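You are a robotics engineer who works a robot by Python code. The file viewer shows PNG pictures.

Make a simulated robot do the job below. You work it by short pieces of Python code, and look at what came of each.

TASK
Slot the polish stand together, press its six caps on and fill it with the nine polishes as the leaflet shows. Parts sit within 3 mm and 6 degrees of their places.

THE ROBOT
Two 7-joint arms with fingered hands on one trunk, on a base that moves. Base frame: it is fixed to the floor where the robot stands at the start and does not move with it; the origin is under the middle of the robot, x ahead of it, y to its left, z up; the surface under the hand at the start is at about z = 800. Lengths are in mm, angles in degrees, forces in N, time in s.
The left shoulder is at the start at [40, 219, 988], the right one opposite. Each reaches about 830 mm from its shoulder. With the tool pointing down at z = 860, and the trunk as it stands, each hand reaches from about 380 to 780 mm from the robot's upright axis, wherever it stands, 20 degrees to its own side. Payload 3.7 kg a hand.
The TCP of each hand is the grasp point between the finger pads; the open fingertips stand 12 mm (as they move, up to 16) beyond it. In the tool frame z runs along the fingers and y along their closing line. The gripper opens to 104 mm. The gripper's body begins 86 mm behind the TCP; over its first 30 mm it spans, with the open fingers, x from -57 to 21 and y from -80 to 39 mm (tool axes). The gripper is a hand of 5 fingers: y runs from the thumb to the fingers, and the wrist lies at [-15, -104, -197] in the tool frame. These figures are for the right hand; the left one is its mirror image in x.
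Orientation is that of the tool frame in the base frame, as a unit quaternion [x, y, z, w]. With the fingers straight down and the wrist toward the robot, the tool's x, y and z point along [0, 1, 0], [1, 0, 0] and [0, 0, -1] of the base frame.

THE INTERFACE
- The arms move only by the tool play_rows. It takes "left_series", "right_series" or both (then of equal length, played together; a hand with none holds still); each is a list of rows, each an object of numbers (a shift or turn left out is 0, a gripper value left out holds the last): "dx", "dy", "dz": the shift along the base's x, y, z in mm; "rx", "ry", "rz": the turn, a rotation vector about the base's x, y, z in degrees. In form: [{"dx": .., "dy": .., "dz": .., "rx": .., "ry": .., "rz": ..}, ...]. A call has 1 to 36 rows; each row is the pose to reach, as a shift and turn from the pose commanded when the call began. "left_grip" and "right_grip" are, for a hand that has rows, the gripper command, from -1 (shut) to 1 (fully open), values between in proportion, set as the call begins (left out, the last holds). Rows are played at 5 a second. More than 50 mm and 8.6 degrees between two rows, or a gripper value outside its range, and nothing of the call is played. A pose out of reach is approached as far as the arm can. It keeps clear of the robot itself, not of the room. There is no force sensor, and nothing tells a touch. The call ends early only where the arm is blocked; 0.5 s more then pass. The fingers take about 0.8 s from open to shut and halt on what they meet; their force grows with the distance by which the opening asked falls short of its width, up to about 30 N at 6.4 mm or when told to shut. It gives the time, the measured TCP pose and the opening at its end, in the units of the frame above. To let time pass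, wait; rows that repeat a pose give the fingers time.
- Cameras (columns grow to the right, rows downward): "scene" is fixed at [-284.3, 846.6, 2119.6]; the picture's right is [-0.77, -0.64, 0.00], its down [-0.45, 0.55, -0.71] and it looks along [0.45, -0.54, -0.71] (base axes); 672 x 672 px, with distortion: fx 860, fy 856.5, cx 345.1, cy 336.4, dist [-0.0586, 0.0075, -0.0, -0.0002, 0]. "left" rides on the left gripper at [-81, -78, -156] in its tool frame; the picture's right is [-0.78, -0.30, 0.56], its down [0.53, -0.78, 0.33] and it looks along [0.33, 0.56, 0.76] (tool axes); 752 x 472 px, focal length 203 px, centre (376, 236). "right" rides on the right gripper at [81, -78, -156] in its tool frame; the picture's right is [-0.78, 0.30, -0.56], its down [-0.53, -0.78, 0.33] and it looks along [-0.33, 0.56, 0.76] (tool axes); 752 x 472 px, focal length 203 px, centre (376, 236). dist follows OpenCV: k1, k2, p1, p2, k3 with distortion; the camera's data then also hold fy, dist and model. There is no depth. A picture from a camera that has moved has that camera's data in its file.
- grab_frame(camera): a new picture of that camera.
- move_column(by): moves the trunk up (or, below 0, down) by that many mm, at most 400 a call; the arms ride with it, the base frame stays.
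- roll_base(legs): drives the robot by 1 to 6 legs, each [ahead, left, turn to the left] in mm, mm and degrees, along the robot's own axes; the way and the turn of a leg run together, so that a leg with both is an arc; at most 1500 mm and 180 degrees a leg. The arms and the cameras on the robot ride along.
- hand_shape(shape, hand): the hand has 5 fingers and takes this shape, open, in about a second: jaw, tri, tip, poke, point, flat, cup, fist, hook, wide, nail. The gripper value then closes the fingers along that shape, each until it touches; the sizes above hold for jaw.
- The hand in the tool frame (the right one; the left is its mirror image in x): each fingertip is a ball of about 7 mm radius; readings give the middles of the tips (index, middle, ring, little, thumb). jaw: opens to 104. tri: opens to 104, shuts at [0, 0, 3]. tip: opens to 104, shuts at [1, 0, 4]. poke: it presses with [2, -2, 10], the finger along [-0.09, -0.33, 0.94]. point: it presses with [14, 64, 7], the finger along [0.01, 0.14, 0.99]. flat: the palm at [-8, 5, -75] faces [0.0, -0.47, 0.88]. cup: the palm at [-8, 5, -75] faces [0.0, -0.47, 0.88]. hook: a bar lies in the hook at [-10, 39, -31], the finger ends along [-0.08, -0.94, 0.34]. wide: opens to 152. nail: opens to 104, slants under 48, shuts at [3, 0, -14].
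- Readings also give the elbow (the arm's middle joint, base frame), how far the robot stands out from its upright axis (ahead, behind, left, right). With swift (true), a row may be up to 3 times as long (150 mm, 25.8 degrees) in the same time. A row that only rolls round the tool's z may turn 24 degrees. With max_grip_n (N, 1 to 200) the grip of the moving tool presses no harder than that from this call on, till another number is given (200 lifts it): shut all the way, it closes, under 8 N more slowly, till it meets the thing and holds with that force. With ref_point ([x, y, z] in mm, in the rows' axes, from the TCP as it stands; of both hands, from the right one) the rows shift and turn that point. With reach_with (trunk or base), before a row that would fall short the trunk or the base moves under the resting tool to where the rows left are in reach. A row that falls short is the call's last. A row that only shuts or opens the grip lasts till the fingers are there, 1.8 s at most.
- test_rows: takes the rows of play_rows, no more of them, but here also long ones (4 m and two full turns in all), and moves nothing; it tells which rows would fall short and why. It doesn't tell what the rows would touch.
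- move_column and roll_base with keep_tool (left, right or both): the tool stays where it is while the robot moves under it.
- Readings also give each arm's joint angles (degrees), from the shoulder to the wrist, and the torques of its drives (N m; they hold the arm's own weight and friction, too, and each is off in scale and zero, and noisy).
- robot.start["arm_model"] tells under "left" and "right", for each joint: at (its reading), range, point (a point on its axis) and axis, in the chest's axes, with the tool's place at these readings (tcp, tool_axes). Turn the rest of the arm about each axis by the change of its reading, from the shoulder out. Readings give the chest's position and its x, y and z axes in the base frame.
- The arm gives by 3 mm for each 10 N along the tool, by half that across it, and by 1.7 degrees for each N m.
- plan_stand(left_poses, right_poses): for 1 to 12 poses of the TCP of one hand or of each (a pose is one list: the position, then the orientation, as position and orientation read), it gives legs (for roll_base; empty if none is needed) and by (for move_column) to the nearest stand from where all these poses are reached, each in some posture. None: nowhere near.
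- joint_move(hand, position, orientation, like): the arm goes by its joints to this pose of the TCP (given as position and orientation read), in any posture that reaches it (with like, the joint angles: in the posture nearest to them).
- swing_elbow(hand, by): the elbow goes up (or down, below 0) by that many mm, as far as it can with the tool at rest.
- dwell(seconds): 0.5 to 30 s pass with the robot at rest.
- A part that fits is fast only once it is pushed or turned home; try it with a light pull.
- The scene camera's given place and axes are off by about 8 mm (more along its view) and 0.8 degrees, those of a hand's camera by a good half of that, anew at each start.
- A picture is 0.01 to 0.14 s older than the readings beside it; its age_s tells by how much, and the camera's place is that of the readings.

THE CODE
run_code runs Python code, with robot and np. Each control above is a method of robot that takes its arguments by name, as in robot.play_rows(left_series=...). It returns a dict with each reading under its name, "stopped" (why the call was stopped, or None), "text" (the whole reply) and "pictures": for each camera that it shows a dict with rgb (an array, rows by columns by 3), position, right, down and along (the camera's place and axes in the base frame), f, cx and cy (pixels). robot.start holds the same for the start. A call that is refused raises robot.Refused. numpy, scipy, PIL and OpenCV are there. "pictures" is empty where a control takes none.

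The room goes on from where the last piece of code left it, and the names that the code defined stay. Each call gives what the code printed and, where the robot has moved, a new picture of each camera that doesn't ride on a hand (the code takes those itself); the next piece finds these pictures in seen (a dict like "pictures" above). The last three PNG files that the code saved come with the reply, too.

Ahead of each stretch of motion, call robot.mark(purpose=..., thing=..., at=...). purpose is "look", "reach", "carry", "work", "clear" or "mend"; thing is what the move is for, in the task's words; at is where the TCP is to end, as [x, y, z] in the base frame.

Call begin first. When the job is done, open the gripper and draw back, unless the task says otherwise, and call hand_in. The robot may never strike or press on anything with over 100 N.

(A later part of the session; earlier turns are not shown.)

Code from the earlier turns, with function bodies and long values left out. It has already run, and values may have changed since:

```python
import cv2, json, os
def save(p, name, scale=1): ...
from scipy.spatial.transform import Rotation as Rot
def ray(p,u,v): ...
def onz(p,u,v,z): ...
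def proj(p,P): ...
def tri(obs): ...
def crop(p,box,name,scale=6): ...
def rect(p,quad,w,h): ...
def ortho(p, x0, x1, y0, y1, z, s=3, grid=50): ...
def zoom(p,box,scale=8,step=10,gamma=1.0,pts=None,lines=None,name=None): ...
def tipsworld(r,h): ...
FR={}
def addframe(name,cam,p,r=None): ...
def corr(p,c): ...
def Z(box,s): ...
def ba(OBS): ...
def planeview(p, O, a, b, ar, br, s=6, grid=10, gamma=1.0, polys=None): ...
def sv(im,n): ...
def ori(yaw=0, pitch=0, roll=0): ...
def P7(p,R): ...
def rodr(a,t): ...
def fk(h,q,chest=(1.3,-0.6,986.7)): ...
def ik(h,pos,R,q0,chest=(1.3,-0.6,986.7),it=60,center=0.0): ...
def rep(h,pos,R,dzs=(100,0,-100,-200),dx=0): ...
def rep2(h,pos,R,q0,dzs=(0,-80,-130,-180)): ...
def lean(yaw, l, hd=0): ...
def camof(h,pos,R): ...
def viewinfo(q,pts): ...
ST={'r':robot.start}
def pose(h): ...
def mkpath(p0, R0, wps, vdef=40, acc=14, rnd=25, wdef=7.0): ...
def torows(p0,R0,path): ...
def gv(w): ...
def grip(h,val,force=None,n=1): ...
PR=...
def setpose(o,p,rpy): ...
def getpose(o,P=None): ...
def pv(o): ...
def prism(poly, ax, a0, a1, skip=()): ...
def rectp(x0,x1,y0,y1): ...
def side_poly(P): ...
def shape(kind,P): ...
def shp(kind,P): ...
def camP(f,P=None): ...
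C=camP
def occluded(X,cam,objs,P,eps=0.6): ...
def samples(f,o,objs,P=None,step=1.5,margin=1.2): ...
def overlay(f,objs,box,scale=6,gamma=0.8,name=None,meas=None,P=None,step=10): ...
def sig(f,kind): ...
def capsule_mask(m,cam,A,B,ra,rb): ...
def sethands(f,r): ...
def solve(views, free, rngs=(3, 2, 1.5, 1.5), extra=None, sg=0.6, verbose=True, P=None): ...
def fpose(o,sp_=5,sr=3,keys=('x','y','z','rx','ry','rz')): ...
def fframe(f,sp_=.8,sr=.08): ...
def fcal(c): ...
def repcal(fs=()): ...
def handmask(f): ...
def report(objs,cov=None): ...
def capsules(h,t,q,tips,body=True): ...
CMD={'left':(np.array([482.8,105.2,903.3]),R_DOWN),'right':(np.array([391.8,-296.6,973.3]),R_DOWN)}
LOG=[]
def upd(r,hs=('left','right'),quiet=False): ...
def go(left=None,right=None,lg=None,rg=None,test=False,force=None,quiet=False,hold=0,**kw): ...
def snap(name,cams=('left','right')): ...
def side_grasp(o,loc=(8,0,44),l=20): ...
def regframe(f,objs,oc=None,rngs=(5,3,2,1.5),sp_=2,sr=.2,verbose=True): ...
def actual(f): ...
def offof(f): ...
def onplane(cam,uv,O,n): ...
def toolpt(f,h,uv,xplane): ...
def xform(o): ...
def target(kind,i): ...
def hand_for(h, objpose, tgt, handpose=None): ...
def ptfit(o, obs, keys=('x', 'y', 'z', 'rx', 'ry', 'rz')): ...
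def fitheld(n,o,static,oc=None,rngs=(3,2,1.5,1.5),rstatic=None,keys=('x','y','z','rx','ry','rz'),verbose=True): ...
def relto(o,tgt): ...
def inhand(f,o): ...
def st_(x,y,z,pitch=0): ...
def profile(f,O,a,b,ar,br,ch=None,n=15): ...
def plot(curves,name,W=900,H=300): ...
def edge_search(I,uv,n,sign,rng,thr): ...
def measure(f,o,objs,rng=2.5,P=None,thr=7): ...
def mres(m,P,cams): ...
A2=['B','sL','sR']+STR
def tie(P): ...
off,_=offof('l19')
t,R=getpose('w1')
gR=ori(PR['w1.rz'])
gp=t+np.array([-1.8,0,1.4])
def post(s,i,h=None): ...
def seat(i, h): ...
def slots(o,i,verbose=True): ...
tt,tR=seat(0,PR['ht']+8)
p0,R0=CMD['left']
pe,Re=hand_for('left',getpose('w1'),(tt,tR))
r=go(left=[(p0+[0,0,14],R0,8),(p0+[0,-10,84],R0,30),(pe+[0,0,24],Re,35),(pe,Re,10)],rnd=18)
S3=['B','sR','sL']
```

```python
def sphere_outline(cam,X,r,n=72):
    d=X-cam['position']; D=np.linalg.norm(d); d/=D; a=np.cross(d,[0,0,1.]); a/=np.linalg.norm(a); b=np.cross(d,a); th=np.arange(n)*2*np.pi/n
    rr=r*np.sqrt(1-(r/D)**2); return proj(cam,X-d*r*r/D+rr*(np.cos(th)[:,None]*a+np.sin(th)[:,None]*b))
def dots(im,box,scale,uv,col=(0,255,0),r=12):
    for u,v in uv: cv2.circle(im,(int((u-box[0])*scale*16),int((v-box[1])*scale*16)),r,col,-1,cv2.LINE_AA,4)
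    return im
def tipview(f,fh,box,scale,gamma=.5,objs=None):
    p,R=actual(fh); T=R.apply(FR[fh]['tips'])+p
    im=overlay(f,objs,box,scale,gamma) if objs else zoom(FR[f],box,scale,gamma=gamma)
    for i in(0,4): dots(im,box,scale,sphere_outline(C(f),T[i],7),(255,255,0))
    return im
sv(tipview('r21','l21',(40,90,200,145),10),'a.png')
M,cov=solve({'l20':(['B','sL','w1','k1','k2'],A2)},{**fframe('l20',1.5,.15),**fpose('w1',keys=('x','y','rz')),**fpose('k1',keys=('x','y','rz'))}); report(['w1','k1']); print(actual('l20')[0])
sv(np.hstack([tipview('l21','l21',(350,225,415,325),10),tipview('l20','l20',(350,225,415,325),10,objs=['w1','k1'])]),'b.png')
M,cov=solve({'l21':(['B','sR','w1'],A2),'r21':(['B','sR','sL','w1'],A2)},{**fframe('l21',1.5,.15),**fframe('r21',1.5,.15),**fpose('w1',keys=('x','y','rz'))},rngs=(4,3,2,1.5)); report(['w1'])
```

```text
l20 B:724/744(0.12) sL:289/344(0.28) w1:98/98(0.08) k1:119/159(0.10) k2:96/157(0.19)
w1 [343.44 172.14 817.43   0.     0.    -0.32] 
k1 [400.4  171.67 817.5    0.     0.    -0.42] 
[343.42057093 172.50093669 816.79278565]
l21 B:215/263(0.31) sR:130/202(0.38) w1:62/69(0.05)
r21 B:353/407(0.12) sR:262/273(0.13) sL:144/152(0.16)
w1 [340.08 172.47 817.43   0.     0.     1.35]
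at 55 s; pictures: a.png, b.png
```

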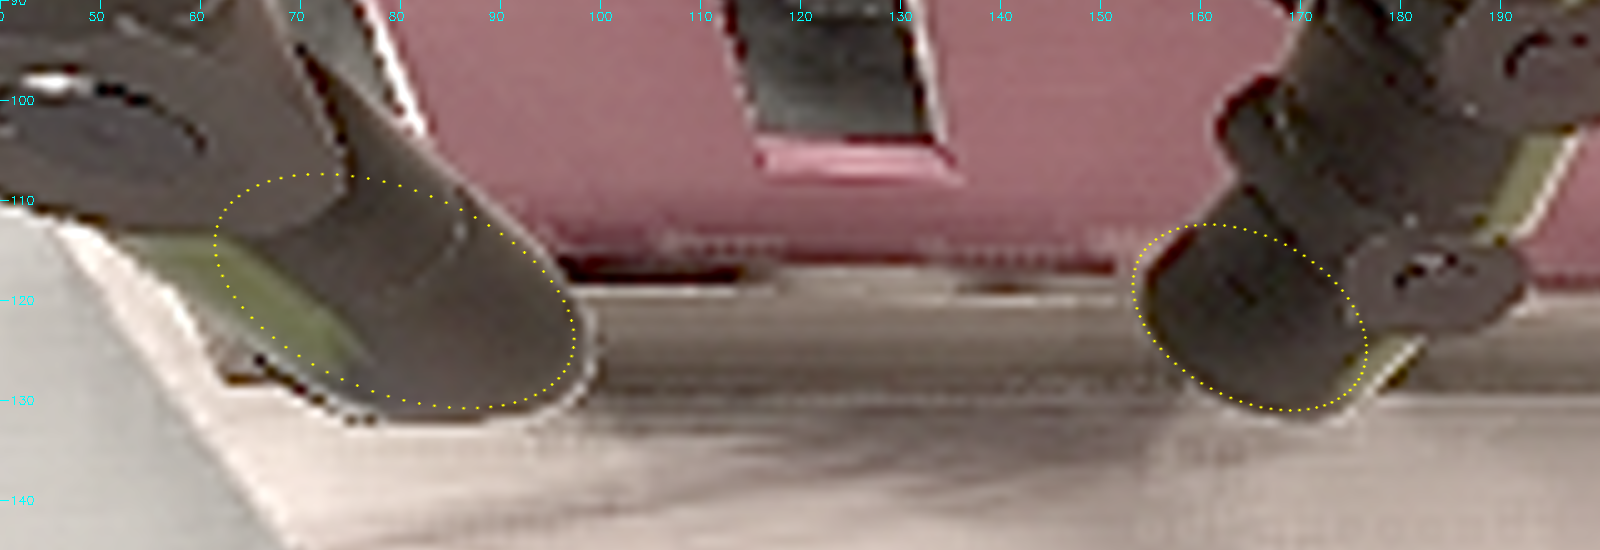

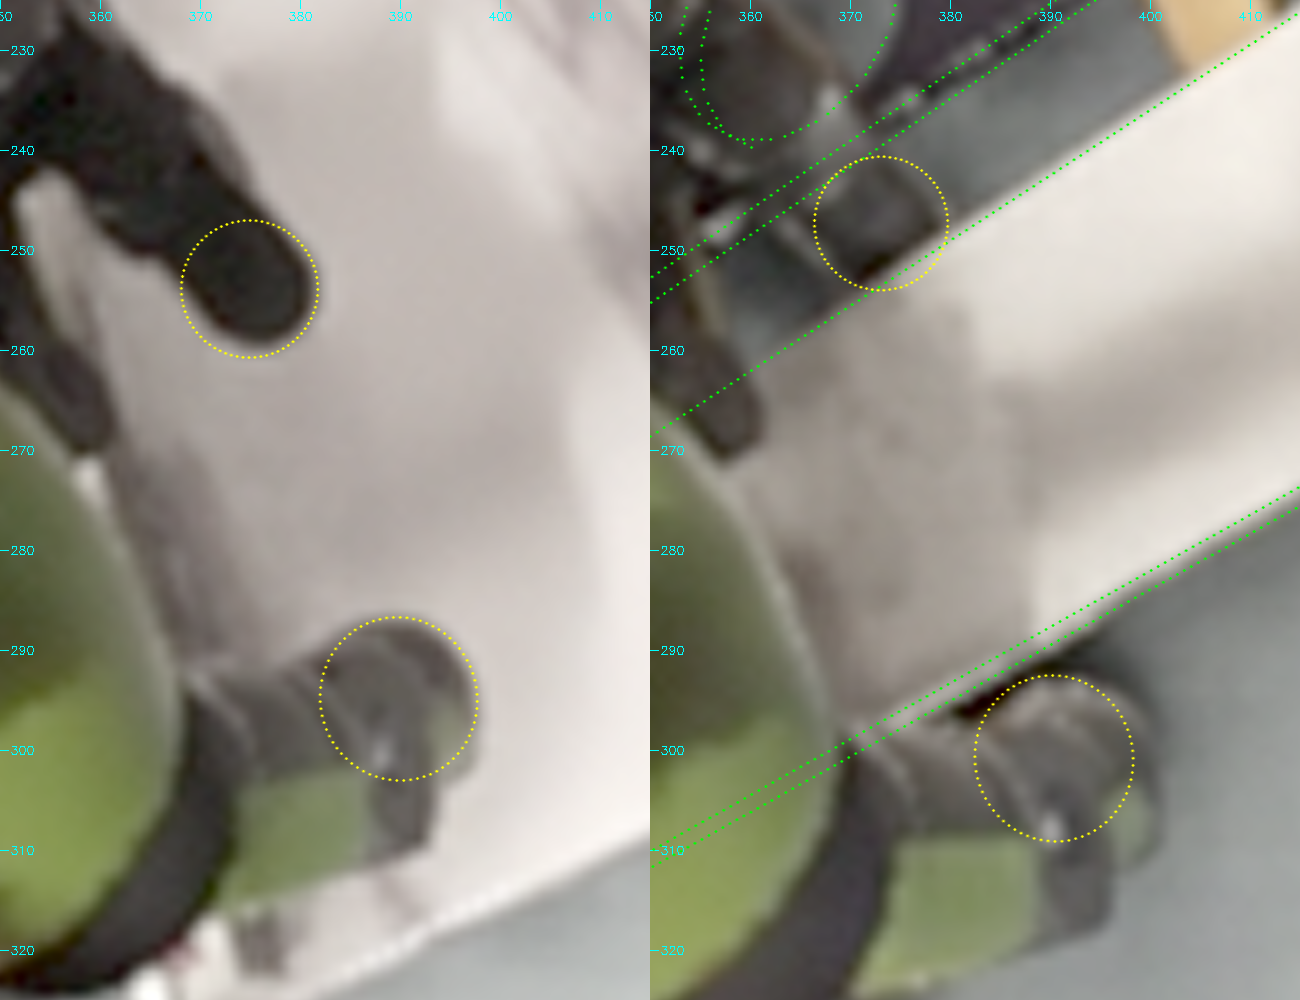

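```python
t,R=getpose('w1'); gR=ori(PR['w1.rz']); gp=t+np.array([0,0,1.5])
robot.mark(purpose='mend',thing='front white shelf',at=gp.round(0).tolist())
p0,R0=CMD['left']; off=np.array([0.3,0.7,0.])
r=go(left=[(p0+[0,8,26],R0,25),(gp+[0,-8,84],gR,38),(gp-off+[0,0,12],gR,22)],lg=gv(46),rnd=18); print(r['left_fingertips'])
snap('22',('left',))
M,cov=solve({'l22':(['B','sL','w1','k1','k2','k3'],A2)},{**fframe('l22',1.5,.15),**fpose('w1',keys=('x','y','rz'))},rngs=(4,3,2,1.5)); report(['w1']); print(offof('l22'))
off=offof('l22')[0]
t,R=getpose('w1'); gR=ori(PR['w1.rz']); gp=t+np.array([0,0,1.5])
r=go(left=[(gp-off,gR,6)])
snap('23',('left',)); regframe('l23',['B','sL','w1','k1','k2','k3'],A2,verbose=False); print('at grasp',actual('l23')[0]-gp)
```

```text
left t 57.9 p [340.4 174.1 830.9] -cmd [ 0.6  2.3 -0. ] [-0.25  0.24  0.1 ] w 45.5 q [127.2, 56.5, -85.5, 137.0, 93.5, -93.8, 81.8] tq [6.99, -3.25, 4.45, -4.72, -1.11, 0.15, 0.29] el [190.7, 473.9, 974.7]
[[0.7, 30.0, 4.7], [8.8, -3.6, -46.8], [24.9, -6.7, -54.8], [35.4, -8.2, -62.7], [0.4, -30.2, 2.4]]
l22 B:692/702(0.10) sL:269/319(0.28) w1:111/117(0.06) k1:149/182(0.14) k2:106/168(0.22) k3:94/192(0.22)
w1 [339.19 171.64 817.43   0.     0.     1.75] 
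(array([ 2.4810008 ,  2.93112019, -0.87141144]), array([-0.30014085,  0.17982544,  0.12603908]))
left t 58.9 p [336.7 168.6 821.6] -cmd [-0.  -0.1  1.8] [-0.16  0.16  0.03] w 45.5 q [126.3, 55.7, -86.1, 138.6, 92.3, -93.5, 84.6] tq [7.09, -3.07, 4.47, -4.27, -1.11, 0.2, 0.31] el [199.7, 470.3, 973.0]
at grasp [-1.12984298 -3.45578314  1.94253239]
at 59 s; pictures: scene
```

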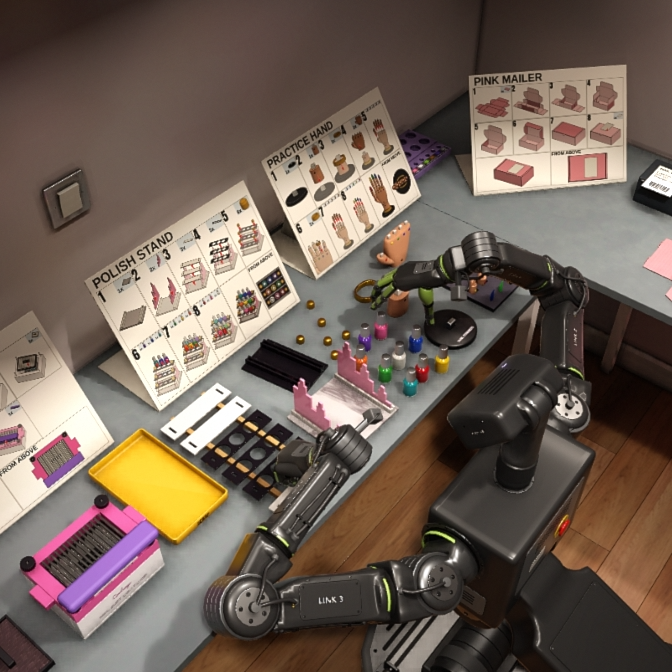

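```python
LL=[l for l in LOG if l[0]=='left']
def logidx(t_): return [i for i,l in enumerate(LL) if abs(l[1]-t_)<.06][-1]
data=[('l3a',9.8),('l4',15.8),('l7',19.0),('l11',22.8),('l14',36.9),('l16',38.4),('l17',40.8),('l19',50.0),('l20',50.9),('l23',58.9)]
A=[];b=[]
for f,t_ in data:
    i=logidx(t_); q=np.array(LL[i][4]); dq=q-np.array(LL[i-1][4]); p,Rm,pts,axs=fk('left',q,(1.3,-.6,855))
    J=np.vstack([np.cross(axs,p-pts).T*np.pi/180,axs.T*4]); s=np.clip(dq/.6,-1,1); o=offof(f)
    A.append(np.hstack([J*s,np.eye(6)])); b.append(np.r_[o[0],o[1]*4]); print(f,dq.round(1),o[0].round(1),o[1].round(2))
A=np.vstack(A); b=np.concatenate(b); x=np.linalg.lstsq(A,b,rcond=None)[0]; print(x.round(2)); print((b-A@x).reshape(-1,6).round(1)); print(b.reshape(-1,6).std(0).round(2),(b-A@x).reshape(-1,6).std(0).round(2))
print(ST['r']['text'])
```

```text
l3a [-6.6  0.1 -1.5  2.  -3.3  4.6 -1.8] [0.2 1.  0.8] [ 0.22 -0.1   0.07]
l4 [ -4.   -0.7   2.1  -4.3   6.2  -0.4 -16.2] [ 1.3  0.8 -0.3] [-0.12  0.05  0.21]
l7 [ 0.9  0.3 -0.1  1.9 -1.7  0.3  0.6] [-1.4  1.8 -0.7] [ 0.14  0.37 -0.01]
l11 [ 0.6 -0.2  0.4 -0.9  0.9 -0.8 -0.3] [-1.7  1.8  0.6] [0.08 0.17 0.09]
l14 [-3.7  1.1  2.4 -1.5  3.9  0.4 -5.8] [-0.   2.1  0.9] [ 0.32 -0.05  0.11]
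l16 [ 2.   2.  -2.   2.8 -1.2  4.1  3.6] [-2.5  1.1  0.9] [ 0.32  0.18 -0.26]
l17 [-1.1  0.2 -0.5  1.2 -1.9  1.1  0.5] [-1.8  1.8 -0.1] [ 0.28  0.16 -0.03]
l19 [-7.5  3.6 -3.  11.7 -7.8  5.6  6.8] [-0.5  0.4  1.6] [-0.21 -0.13 -0.23]
l20 [-1.2  1.2 -2.9  3.4 -3.3  2.4  2.1] [ 1.2  0.8 -0.5] [-0.19 -0.07 -0.17]
l23 [-0.9 -0.8 -0.6  1.6 -1.2  0.3  2.8] [ 1.4 -0.5  1.1] [-0.2   0.13  0.07]
[-0.04 -0.04 -0.08  0.07  0.   -0.05  0.12 -0.25  1.19  0.32  0.21  0.43 -0.  ]
[[ 0.8 -0.  -0.3  0.6 -0.3  1. ]
 [ 0.9 -0.6 -0.6 -0.8 -0.   0.8]
 [-0.7  0.7 -0.7  0.3  0.8 -0.1]
 [-1.9  0.6  0.7  0.1  0.1  0.3]
 [-0.1  0.9  0.8  0.8 -0.5  0.7]
 [-1.6  0.2  0.6  1.   0.1 -0.9]
 [-1.   0.7 -0.8  0.8  0.3 -0. ]
 [ 0.  -0.6  1.  -1.1 -0.6 -1. ]
 [ 1.7 -0.2 -1.1 -1.  -0.3 -0.7]
 [ 1.8 -1.7  0.4 -0.7  0.5  0. ]]
[1.34 0.77 0.73 0.85 0.61 0.6 ] [1.23 0.78 0.73 0.78 0.42 0.67]
time_s: 58.9
left_position: [336.7, 168.6, 821.6]
left_orientation: [0.696, 0.718, -0.002, 0.0]
left_width: 45.5
left_shape: tip
left_fingertips: [[0.7, 30.0, 4.7], [8.8, -3.6, -46.8], [24.9, -6.7, -54.8], [35.4, -8.2, -62.7], [0.4, -30.2, 2.4]]
left_joint angles: [126.3, 55.7, -86.1, 138.6, 92.3, -93.5, 84.6]
left_joint torques: [7.09, -3.07, 4.47, -4.27, -1.11, 0.2, 0.31]
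left_elbow: [199.7, 470.3, 973.0]
right_position: [409.8, -222.8, 914.7]
right_orientation: [0.542, 0.836, 0.073, 0.046]
right_width: 103.9
right_shape: jaw
right_fingertips: [[5.9, 57.8, 3.0], [-10.6, 59.3, 3.0], [-27.4, 58.9, 0.0], [-42.9, 56.8, -18.8], [0.9, -59.1, 1.7]]
right_joint angles: [103.6, 63.3, -54.1, 117.6, -87.1, 89.7, -146.6]
right_joint torques: [9.26, -2.52, 5.56, -2.85, -0.43, -0.79, 0.11]
right_elbow: [192.1, -496.8, 904.0]
left joints allow a turn about the tool's z of: [240.0, -130.0]
trunk travel left (down, up): [-95.0, 376.0]
robot x, y, heading: [4.2, -1.8, -0.1]
stands out: [486.0, 464.0, 533.0, 571.0]
chest position: [0.3, -0.7, 858.4]
chest axes: [[1.0, 0.0, -0.0002], [0.0, 1.0, 0.0004], [0.0002, -0.0004, 1.0]]
at 59 s; pictures: none, as the robot has not moved
```

```python
e=actual('l23')[0]-gp; p0,R0=CMD['left']
r=go(left=[(p0-e*[1,.8,1],R0,1.2)])
snap('24',('left',)); regframe('l24',['B','sL','w1','k1','k2','k3'],A2,verbose=False); print('at grasp',actual('l24')[0]-gp,offof('l24'),ST['r']['chest position'])
```

```text
left t 59.7 p [336.3 172.6 819.1] -cmd [-1.5  1.1  1.2] [-0.08  0.24  0.03] w 45.5 q [126.1, 56.3, -86.1, 138.9, 92.1, -93.4, 84.1] tq [6.83, -2.32, 4.64, -4.3, -1.05, 0.13, 0.28] el [196.4, 474.5, 972.0]
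at grasp [-2.34405247 -1.11224084  0.62876932] (array([-0.99289466, -0.94574717,  1.69989027]), array([-0.08463905,  0.2522011 ,  0.01803632])) [0.3, -0.6, 858.4]
at 60 s; pictures: scene
```

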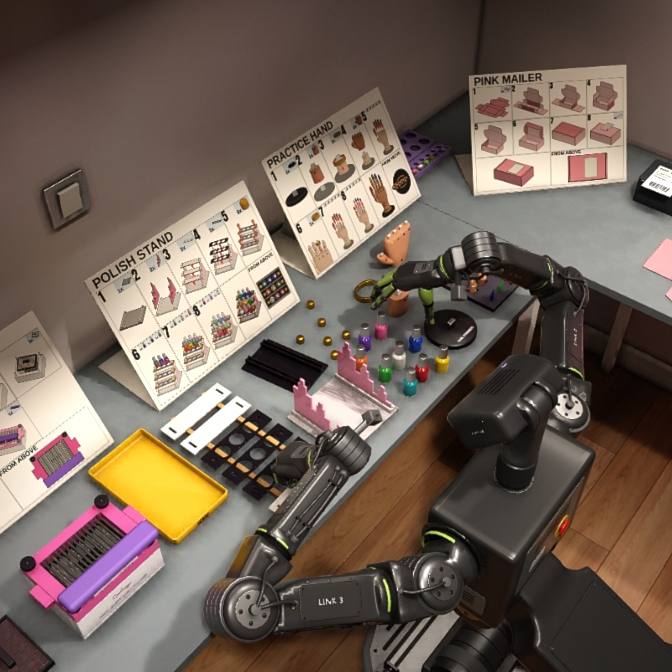

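```python
r=grip('left',-1,force=4)
snap('25',('left',))
M,cov=solve({'l25':(['B','sL','w1','k1','k2','k3'],A2)},{**fframe('l25',1.5,.15),**fpose('w1')},rngs=(4,3,2,1.5)); report(['w1'],cov); print(actual('l25')[0])
sv(np.hstack([tipview('l24','l24',(330,195,480,340),5),tipview('l25','l25',(330,195,480,340),5,objs=['w1'])]),'b.png')
```

```text
left t 60.6 p [336.3 172.6 819.1] -cmd [-1.5  1.1  1.2] [-0.08  0.24  0.03] w 37.5 q [126.1, 56.3, -86.1, 138.9, 92.1, -93.4, 84.1] tq [7.26, -2.81, 4.33, -4.56, -1.07, 0.13, 0.2] el [196.4, 474.5, 972.0]
  tips [[0.2, 25.8, 3.7], [7.4, -4.8, -49.6], [24.0, -6.3, -57.4], [37.2, -7.2, -64.6], [-0.6, -25.0, 2.7]]
l25 B:704/711(0.13) sL:279/339(0.27) w1:91/94(0.05) k1:125/168(0.14) k2:105/170(0.19) k3:113/206(0.25)
w1 [338.88 171.67 817.21   0.01   0.23   1.91] [0.64, 0.11, 0.91, 0.66, 1.27, 0.38]
[336.91555441 170.81966413 819.43489538]
at 61 s; pictures: scene, b.png
```

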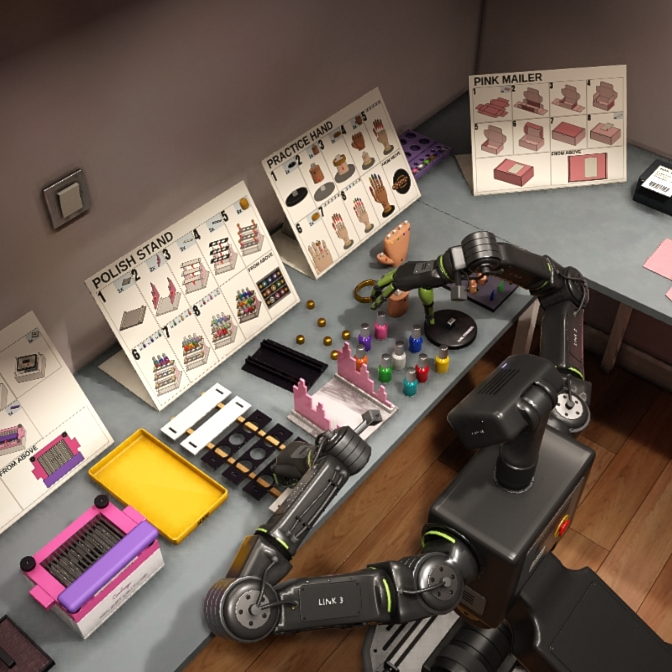

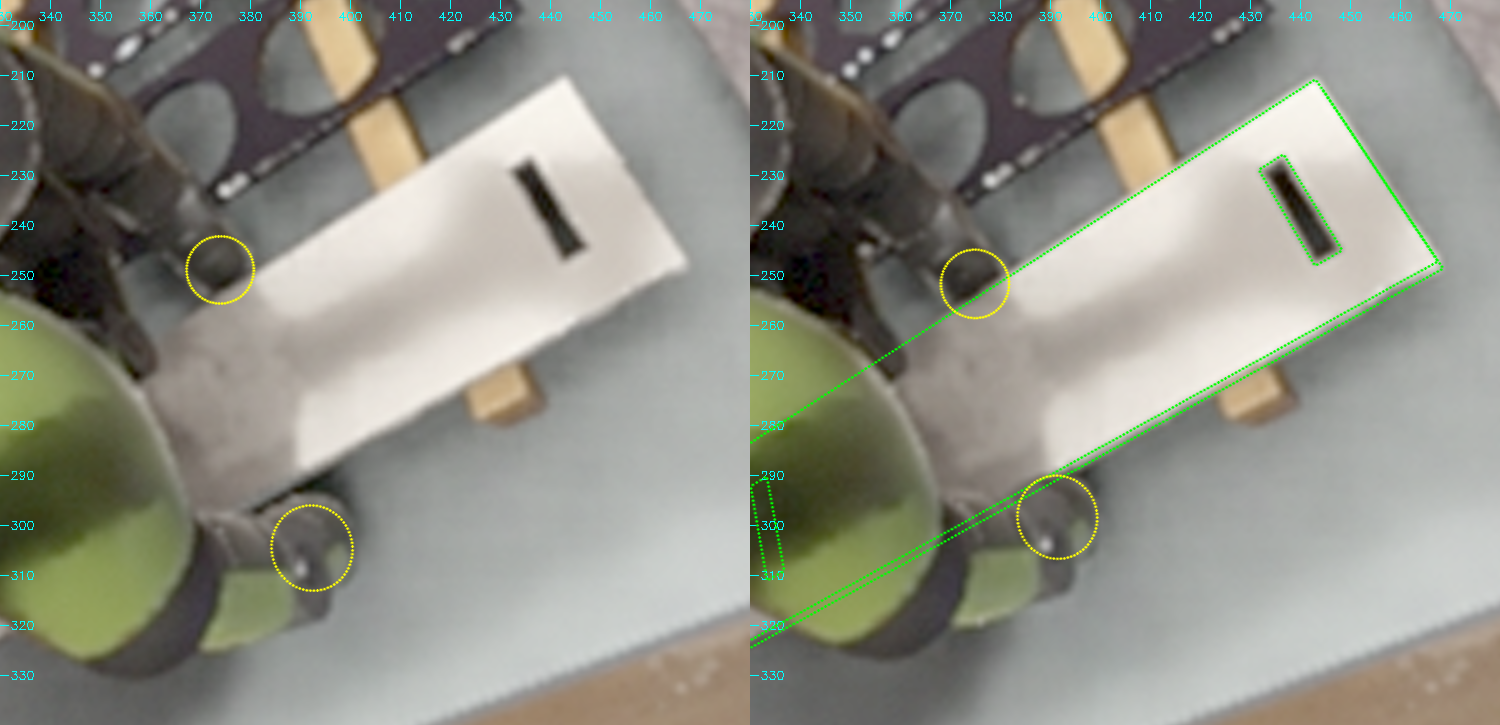

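```python
robot.mark(purpose='carry',thing='front white shelf',at=(seat(0,0)[0]).round(0).tolist())
for k in('z','rx','ry'): PR['w1.'+k]={'z':817.43}.get(k,0.)
p0,R0=CMD['left']
r=go(left=[(p0+[0,0,22],R0,8)]); print(r['left_fingertips'])
snap('26',('left',)); setpose('wA',pv('w1')[:3]+[0,0,21],pv('w1')[3:])
A3=['B','sL','sR','k1','k2','k3','w2','w3']
M,cov=solve({'l26':(['B','sL','wA','k1','k2','k3'],A3+['wA'])},{**fframe('l26',1.5,.15),**fpose('wA',2,2)},rngs=(5,3,2,1.5)); report(['wA'],cov); print(actual('l26')[0],offof('l26'))
sv(np.hstack([tipview('l25','l25',(330,195,480,340),5),tipview('l26','l26',(330,195,480,340),5,objs=['wA'])]),'b.png')
```

```text
left t 61.7 p [338.  171.6 839.9] -cmd [0.2 0.1 0. ] [-0.16  0.16  0.03] w 25.1 q [127.9, 55.3, -84.3, 136.0, 95.1, -95.1, 82.4] tq [6.81, -2.82, 4.49, -4.32, -1.06, 0.14, 0.3] el [194.7, 468.6, 980.8]
[[0.1, 19.3, 4.8], [8.3, -3.7, -48.8], [25.1, -7.2, -56.5], [37.9, -8.1, -62.7], [0.5, -17.7, 2.7]]
l26 B:683/684(0.08) sL:249/335(0.26) wA:46/93(0.14) k1:116/142(0.13) k2:104/161(0.18) k3:90/182(0.25)
wA [341.97 171.39 840.26   0.8   -0.7    2.39] [1.23, 0.19, 1.72, 1.53, 1.97, 0.86]
[338.77955207 170.85177288 838.83460478] (array([ 0.94460978, -0.62139887, -1.02622111]), array([-0.17029134,  0.14423775,  0.15815248]))
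at 62 s; pictures: scene, b.png
```

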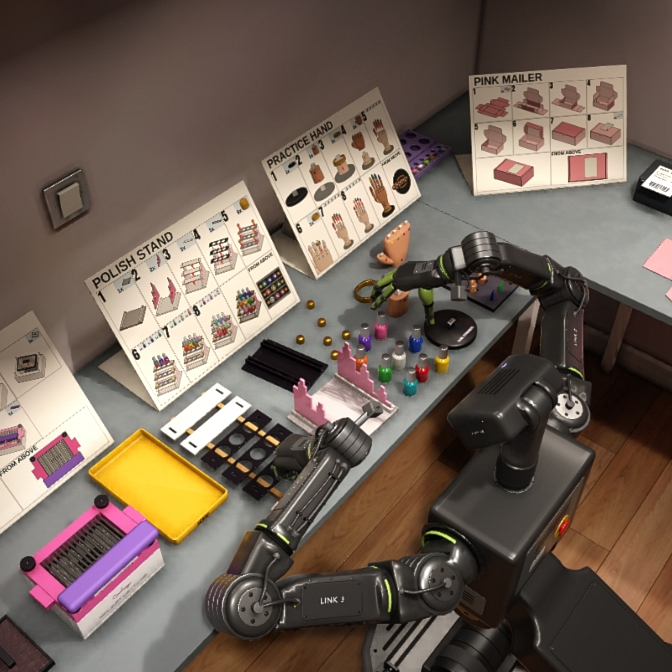

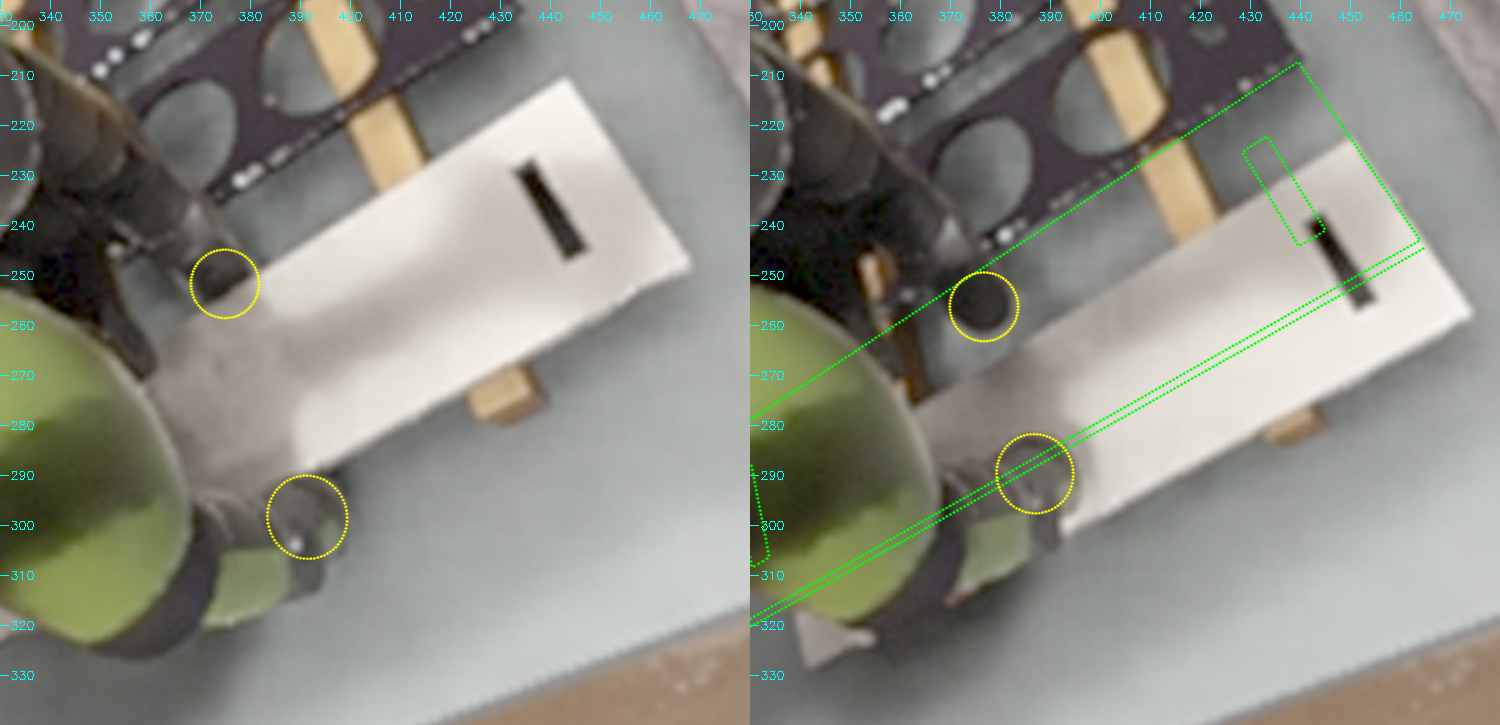

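```python
snap('27',('left',))
setpose('w1',(336,171.6,817.43),(0,0,2))
M,cov=solve({'l26':(['B','sL','w1','k1','k2','k3'],A2)},{**fframe('l26',1.5,.15),**fpose('w1',keys=('x','y','rz'))},rngs=(5,3,2,1.5)); report(['w1'],cov)
for i in range(6): PR['fr.l27.%d'%i]=PR['fr.l26.%d'%i]
sv(np.hstack([zoom(FR[f],(345,225,410,325),6,gamma=.5) for f in('l24','l25','l26','l27')]),'b.png')
for nm,uv,xp in(('thumbIP',(50,103),-9),('thumb tip',(82.5,121),-1),('idx DIP',(184,118),-8),('idx PIP',(195,95.5),-10),('idx tip',(166,122.5),0),('mid DIP',(122,76),2),('mid PIP',(166,82),2)): print(nm,toolpt('r21','left',uv,xp))
print(ST['r']['time_s'])
```

```text
l26 B:684/685(0.08) sL:249/335(0.25) w1:98/110(0.07) k1:130/168(0.14) k2:104/161(0.17) k3:90/182(0.25)
w1 [334.65 171.28 817.43   0.     0.     2.57] [0.23, 0.09, 0.0, 0.0, 0.0, 0.24]
thumbIP [ -9.  -32.4 -16.2]
thumb tip [ -1.  -21.7   3.9]
idx DIP [-8.  32.2 -8.2]
idx PIP [-10.   38.6 -32.2]
idx tip [ 0.  23.4  4.5]
mid DIP [  2.    3.3 -31.1]
mid PIP [  2.   26.2 -31.2]
61.7
at 62 s; pictures: b.png
```

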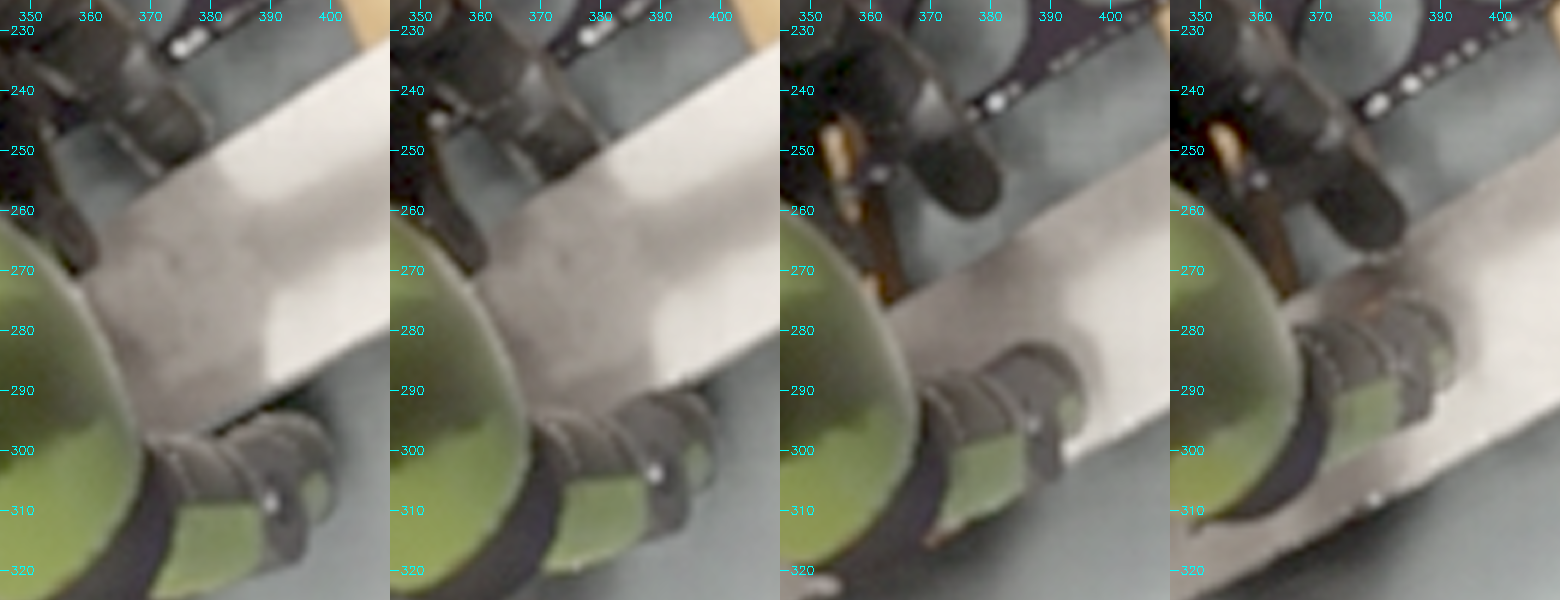

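```python
t,R=getpose('w1'); gR=ori(PR['w1.rz']); gp=t+np.array([0,0,1.3])
robot.mark(purpose='mend',thing='front white shelf',at=gp.round(0).tolist())
r=upd(robot.hand_shape(shape='tri',hand='left'),('left',))
off=np.array([0.6,0.,0.7]); p0,R0=CMD['left']
r=go(left=[(gp-off+[0,0,16],gR,2.2),(gp-off,gR,5)],lg=gv(47),force=200,rnd=1); print(r['left_fingertips'])
snap('28',('left',)); regframe('l28',['B','sL','w1','k1','k2','k3'],A2,verbose=False); print('at grasp',actual('l28')[0]-gp,offof('l28'))
sv(tipview('l28','l28',(330,195,480,340),6,objs=['w1','k1']),'b.png')
```

```text
left t 63.4 p [337.7 172.5 839.7] -cmd [-0.1  1.  -0.2] [-0.08  0.24  0.03] w 97.8 q [128.0, 55.5, -84.2, 136.1, 95.2, -95.2, 82.4] tq [7.38, -2.96, 3.93, -4.82, -1.05, 0.11, 0.26] el [193.1, 469.0, 982.3]
left t 65.1 p [332.4 171.9 819.5] -cmd [-1.6  0.6  1.5] [-0.17  0.16 -0.3 ] w 46.4 q [126.0, 56.3, -85.3, 139.6, 92.6, -94.3, 85.3] tq [6.95, -2.15, 4.19, -4.84, -1.11, 0.12, 0.2] el [193.9, 472.9, 972.5]
[[-8.2, 30.3, 4.3], [8.7, 30.4, 3.7], [24.3, -6.9, -55.3], [36.1, -8.0, -61.6], [-1.2, -31.4, 3.3]]
at grasp [-2.43303103 -0.87358259  0.51893298] (array([-1.83303103, -0.87358259,  1.21893298]), array([-0.25520579,  0.21872018, -0.28861128]))
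at 65 s; pictures: scene, b.png
```

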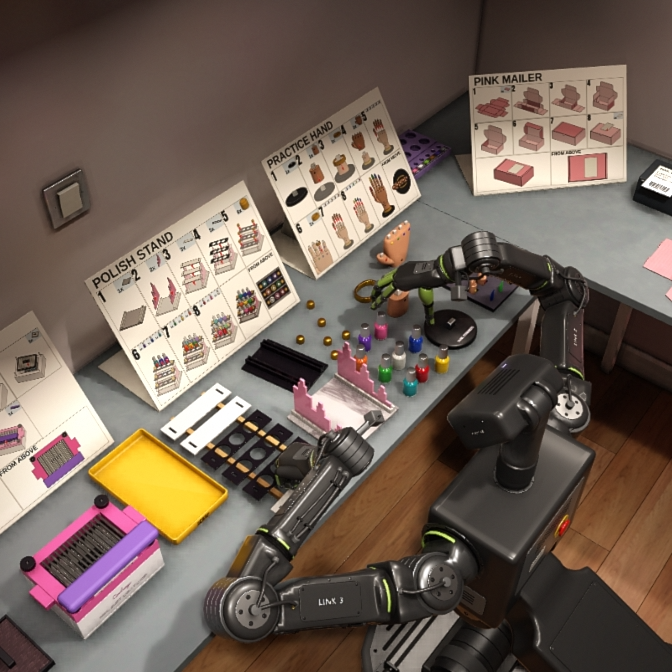

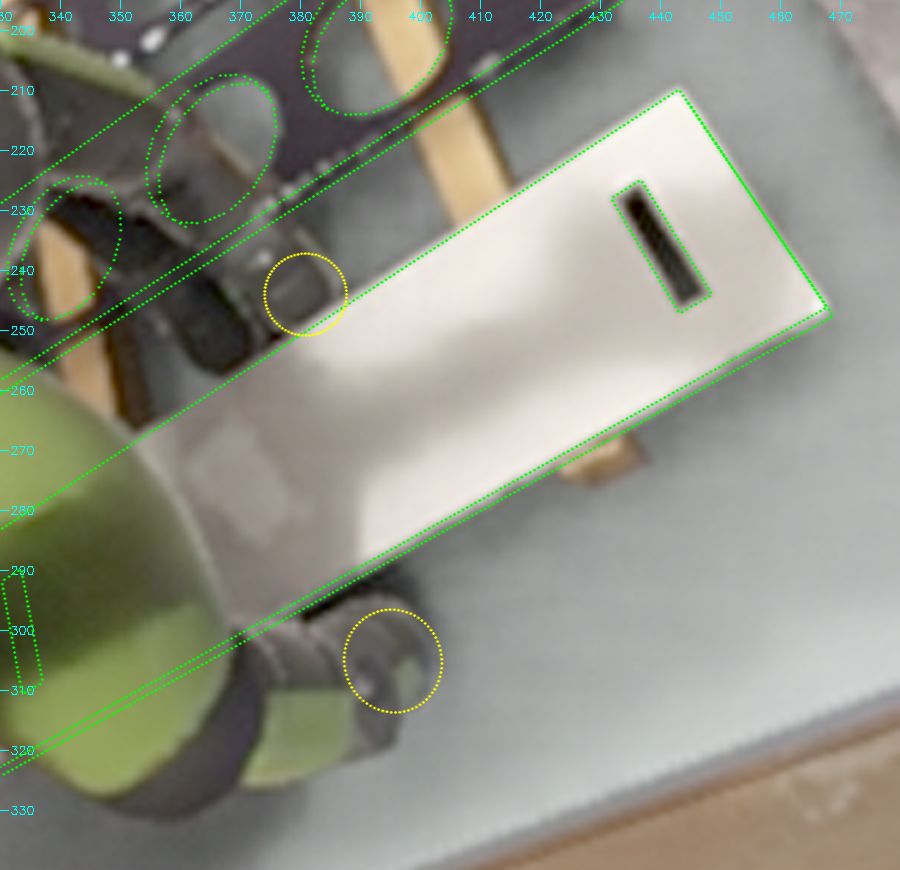

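```python
r=grip('left',-1,force=7,n=3)
snap('29',('left',)); setpose('wA',pv('w1')[:3],pv('w1')[3:])
M,cov=solve({'l29':(['B','sL','wA','k1','k2','k3'],A3+['wA'])},{**fframe('l29',1.5,.15),**fpose('wA',3,3)},rngs=(4,3,2,1.5)); report(['wA'],cov); print(actual('l29')[0])
sv(np.hstack([tipview('l28','l28',(330,195,480,340),5),tipview('l29','l29',(330,195,480,340),5,objs=['wA'])]),'b.png')
```

```text
left t 66.7 p [332.6 171.6 819.5] -cmd [-1.4  0.3  1.5] [-0.16 -0.   -0.3 ] w 36.8 q [126.0, 56.2, -85.3, 139.6, 92.5, -94.2, 85.4] tq [7.24, -2.44, 3.92, -4.65, -0.95, 0.15, 0.23] el [193.9, 472.9, 972.5]
  tips [[-9.4, 24.8, 3.4], [8.6, 25.0, 4.5], [24.5, -6.6, -63.2], [35.7, -7.7, -67.4], [0.3, -26.1, 2.3]]
l29 B:702/703(0.13) sL:291/345(0.33) wA:85/86(0.04) k1:105/157(0.17) k2:101/171(0.20) k3:104/207(0.26)
wA [333.54 170.82 817.29   0.01   0.46   2.82] [0.65, 0.11, 0.84, 0.67, 1.28, 0.39]
[332.47702231 170.23606282 818.83745349]
at 67 s; pictures: scene, b.png
```

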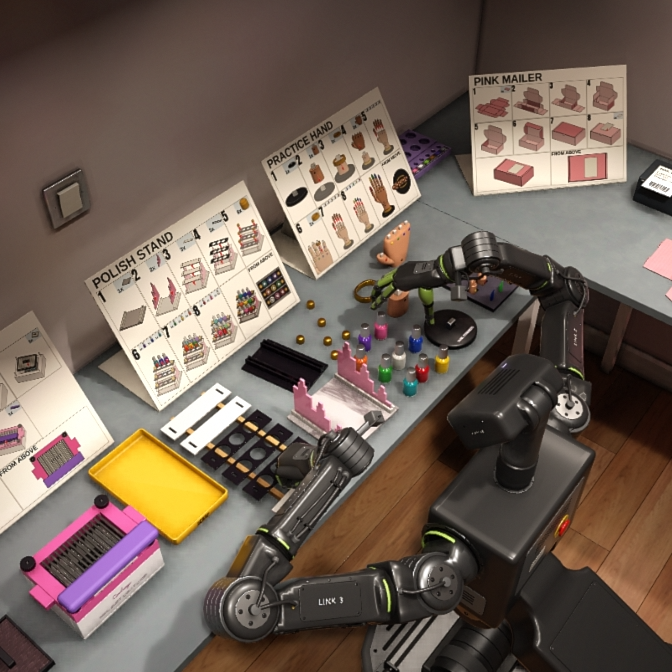

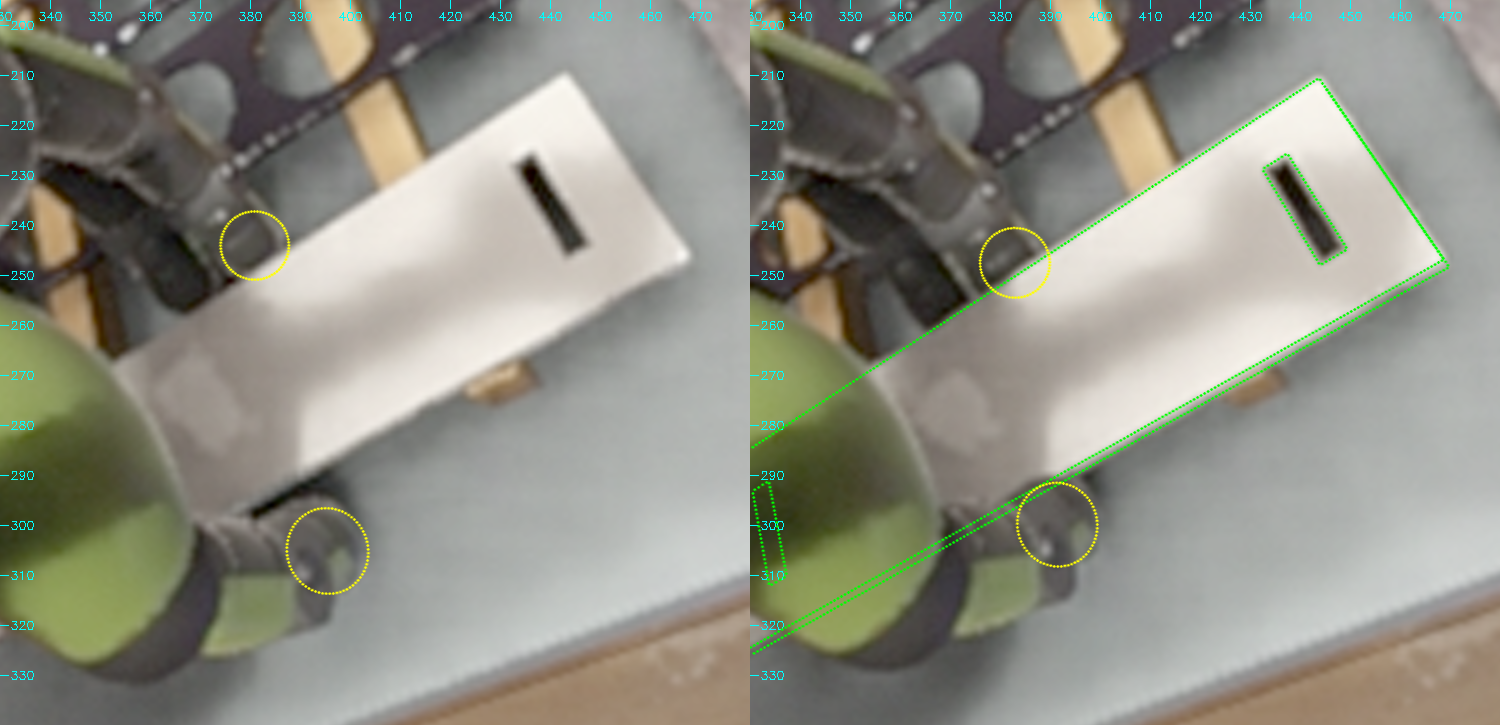

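```python
robot.mark(purpose='carry',thing='front white shelf',at=(seat(0,0)[0]).round(0).tolist())
p0,R0=CMD['left']
r=go(left=[(p0+[0,0,7],R0,2.5)],hold=1); print(r['left_fingertips'])
snap('30',('left',)); setpose('wA',pv('wA')[:3]+[0,0,5],pv('wA')[3:])
M,cov=solve({'l30':(['B','sL','wA','k1','k2','k3'],A3+['wA'])},{**fframe('l30',1.5,.15),**fpose('wA',3,3)},rngs=(5,3,2,1.5)); report(['wA'],cov); print(actual('l30')[0])
sv(np.hstack([tipview('l29','l29',(330,195,480,340),5),tipview('l30','l30',(330,195,480,340),5,objs=['wA'])]),'b.png')
```

```text
left t 67.6 p [332.8 171.9 824.7] -cmd [-1.2  0.6 -0.3] [-0.16 -0.   -0.3 ] w 35.5 q [126.5, 55.9, -84.8, 138.7, 93.4, -94.7, 84.7] tq [7.4, -2.84, 4.11, -4.78, -1.0, 0.0, 0.24] el [193.6, 471.2, 972.8]
[[-9.4, 24.8, 3.4], [8.6, 25.0, 4.5], [25.4, -4.8, -64.9], [37.4, -6.4, -70.1], [-0.6, -25.9, 3.9]]
l30 B:693/696(0.10) sL:292/348(0.31) wA:99/99(0.06) k1:106/159(0.14) k2:97/166(0.23) k3:114/204(0.25)
wA [334.48 170.46 822.43   1.47   0.43   2.75] [0.57, 0.1, 0.72, 0.6, 1.27, 0.36]
[333.74632134 171.29981003 824.12064598]
at 68 s; pictures: scene, b.png
```

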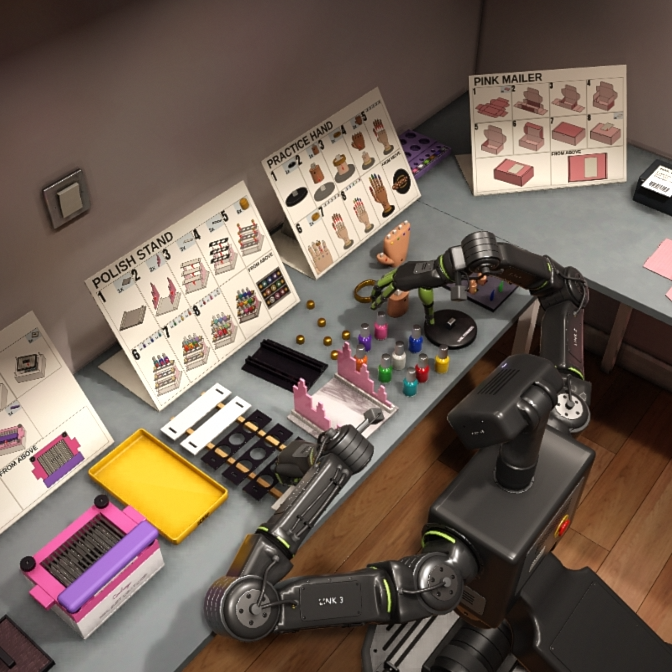

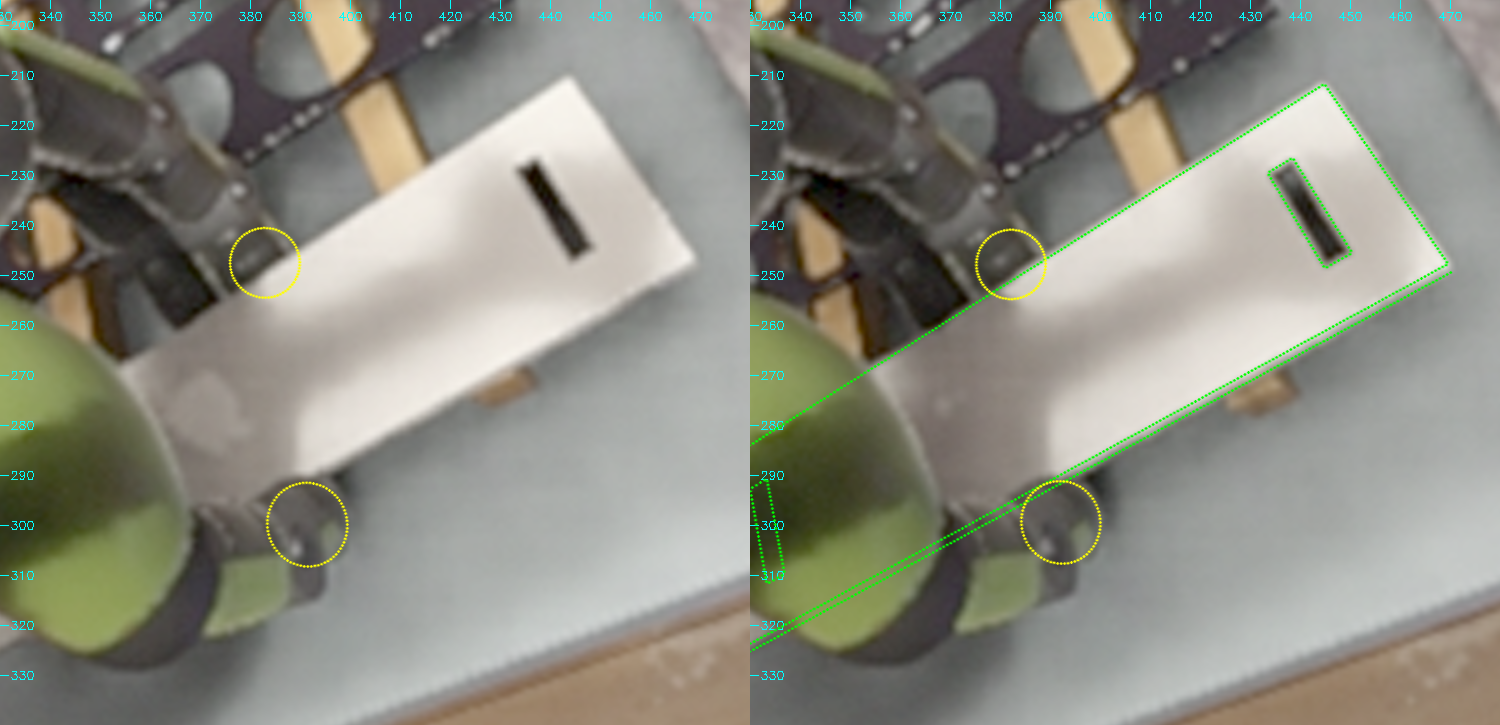

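```python
p0,R0=CMD['left']
r=go(left=[(p0+[2,0,30],R0,6)]); print(r['left_fingertips'])
snap('31',('left',)); setpose('wA',pv('wA')[:3]+[2,0,30],pv('wA')[3:])
M,cov=solve({'l31':(['B','sL','wA','k1','k2','k3'],A3+['wA'])},{**fframe('l31',1.5,.15),**fpose('wA',3,3)},rngs=(5,3,2,1.5)); report(['wA'],cov); print(actual('l31')[0])
sv(np.hstack([tipview('l30','l30',(330,195,480,340),5),tipview('l31','l31',(330,195,480,340),5,objs=['wA'])]),'b.png')
```

```text
left t 69.3 p [335.3 171.  856.8] -cmd [-0.7 -0.3  1.8] [-0.17  0.16 -0.3 ] w 35.5 q [130.3, 54.6, -83.9, 134.0, 97.5, -96.3, 81.8] tq [7.3, -3.03, 4.55, -5.05, -0.98, 0.03, 0.21] el [189.9, 467.2, 989.1]
[[-9.4, 24.8, 3.4], [8.6, 25.0, 4.5], [25.4, -4.8, -64.9], [37.4, -6.4, -70.1], [-0.6, -25.9, 3.9]]
l31 B:640/648(0.10) sL:207/291(0.21) wA:100/101(0.07) k1:112/124(0.14) k2:113/157(0.19) k3:90/176(0.25)
wA [335.7  169.97 853.44   1.49  -0.63   2.85] [0.58, 0.11, 0.73, 0.61, 1.34, 0.35]
[334.7984591  171.54600281 855.80443507]
at 69 s; pictures: scene, b.png
```

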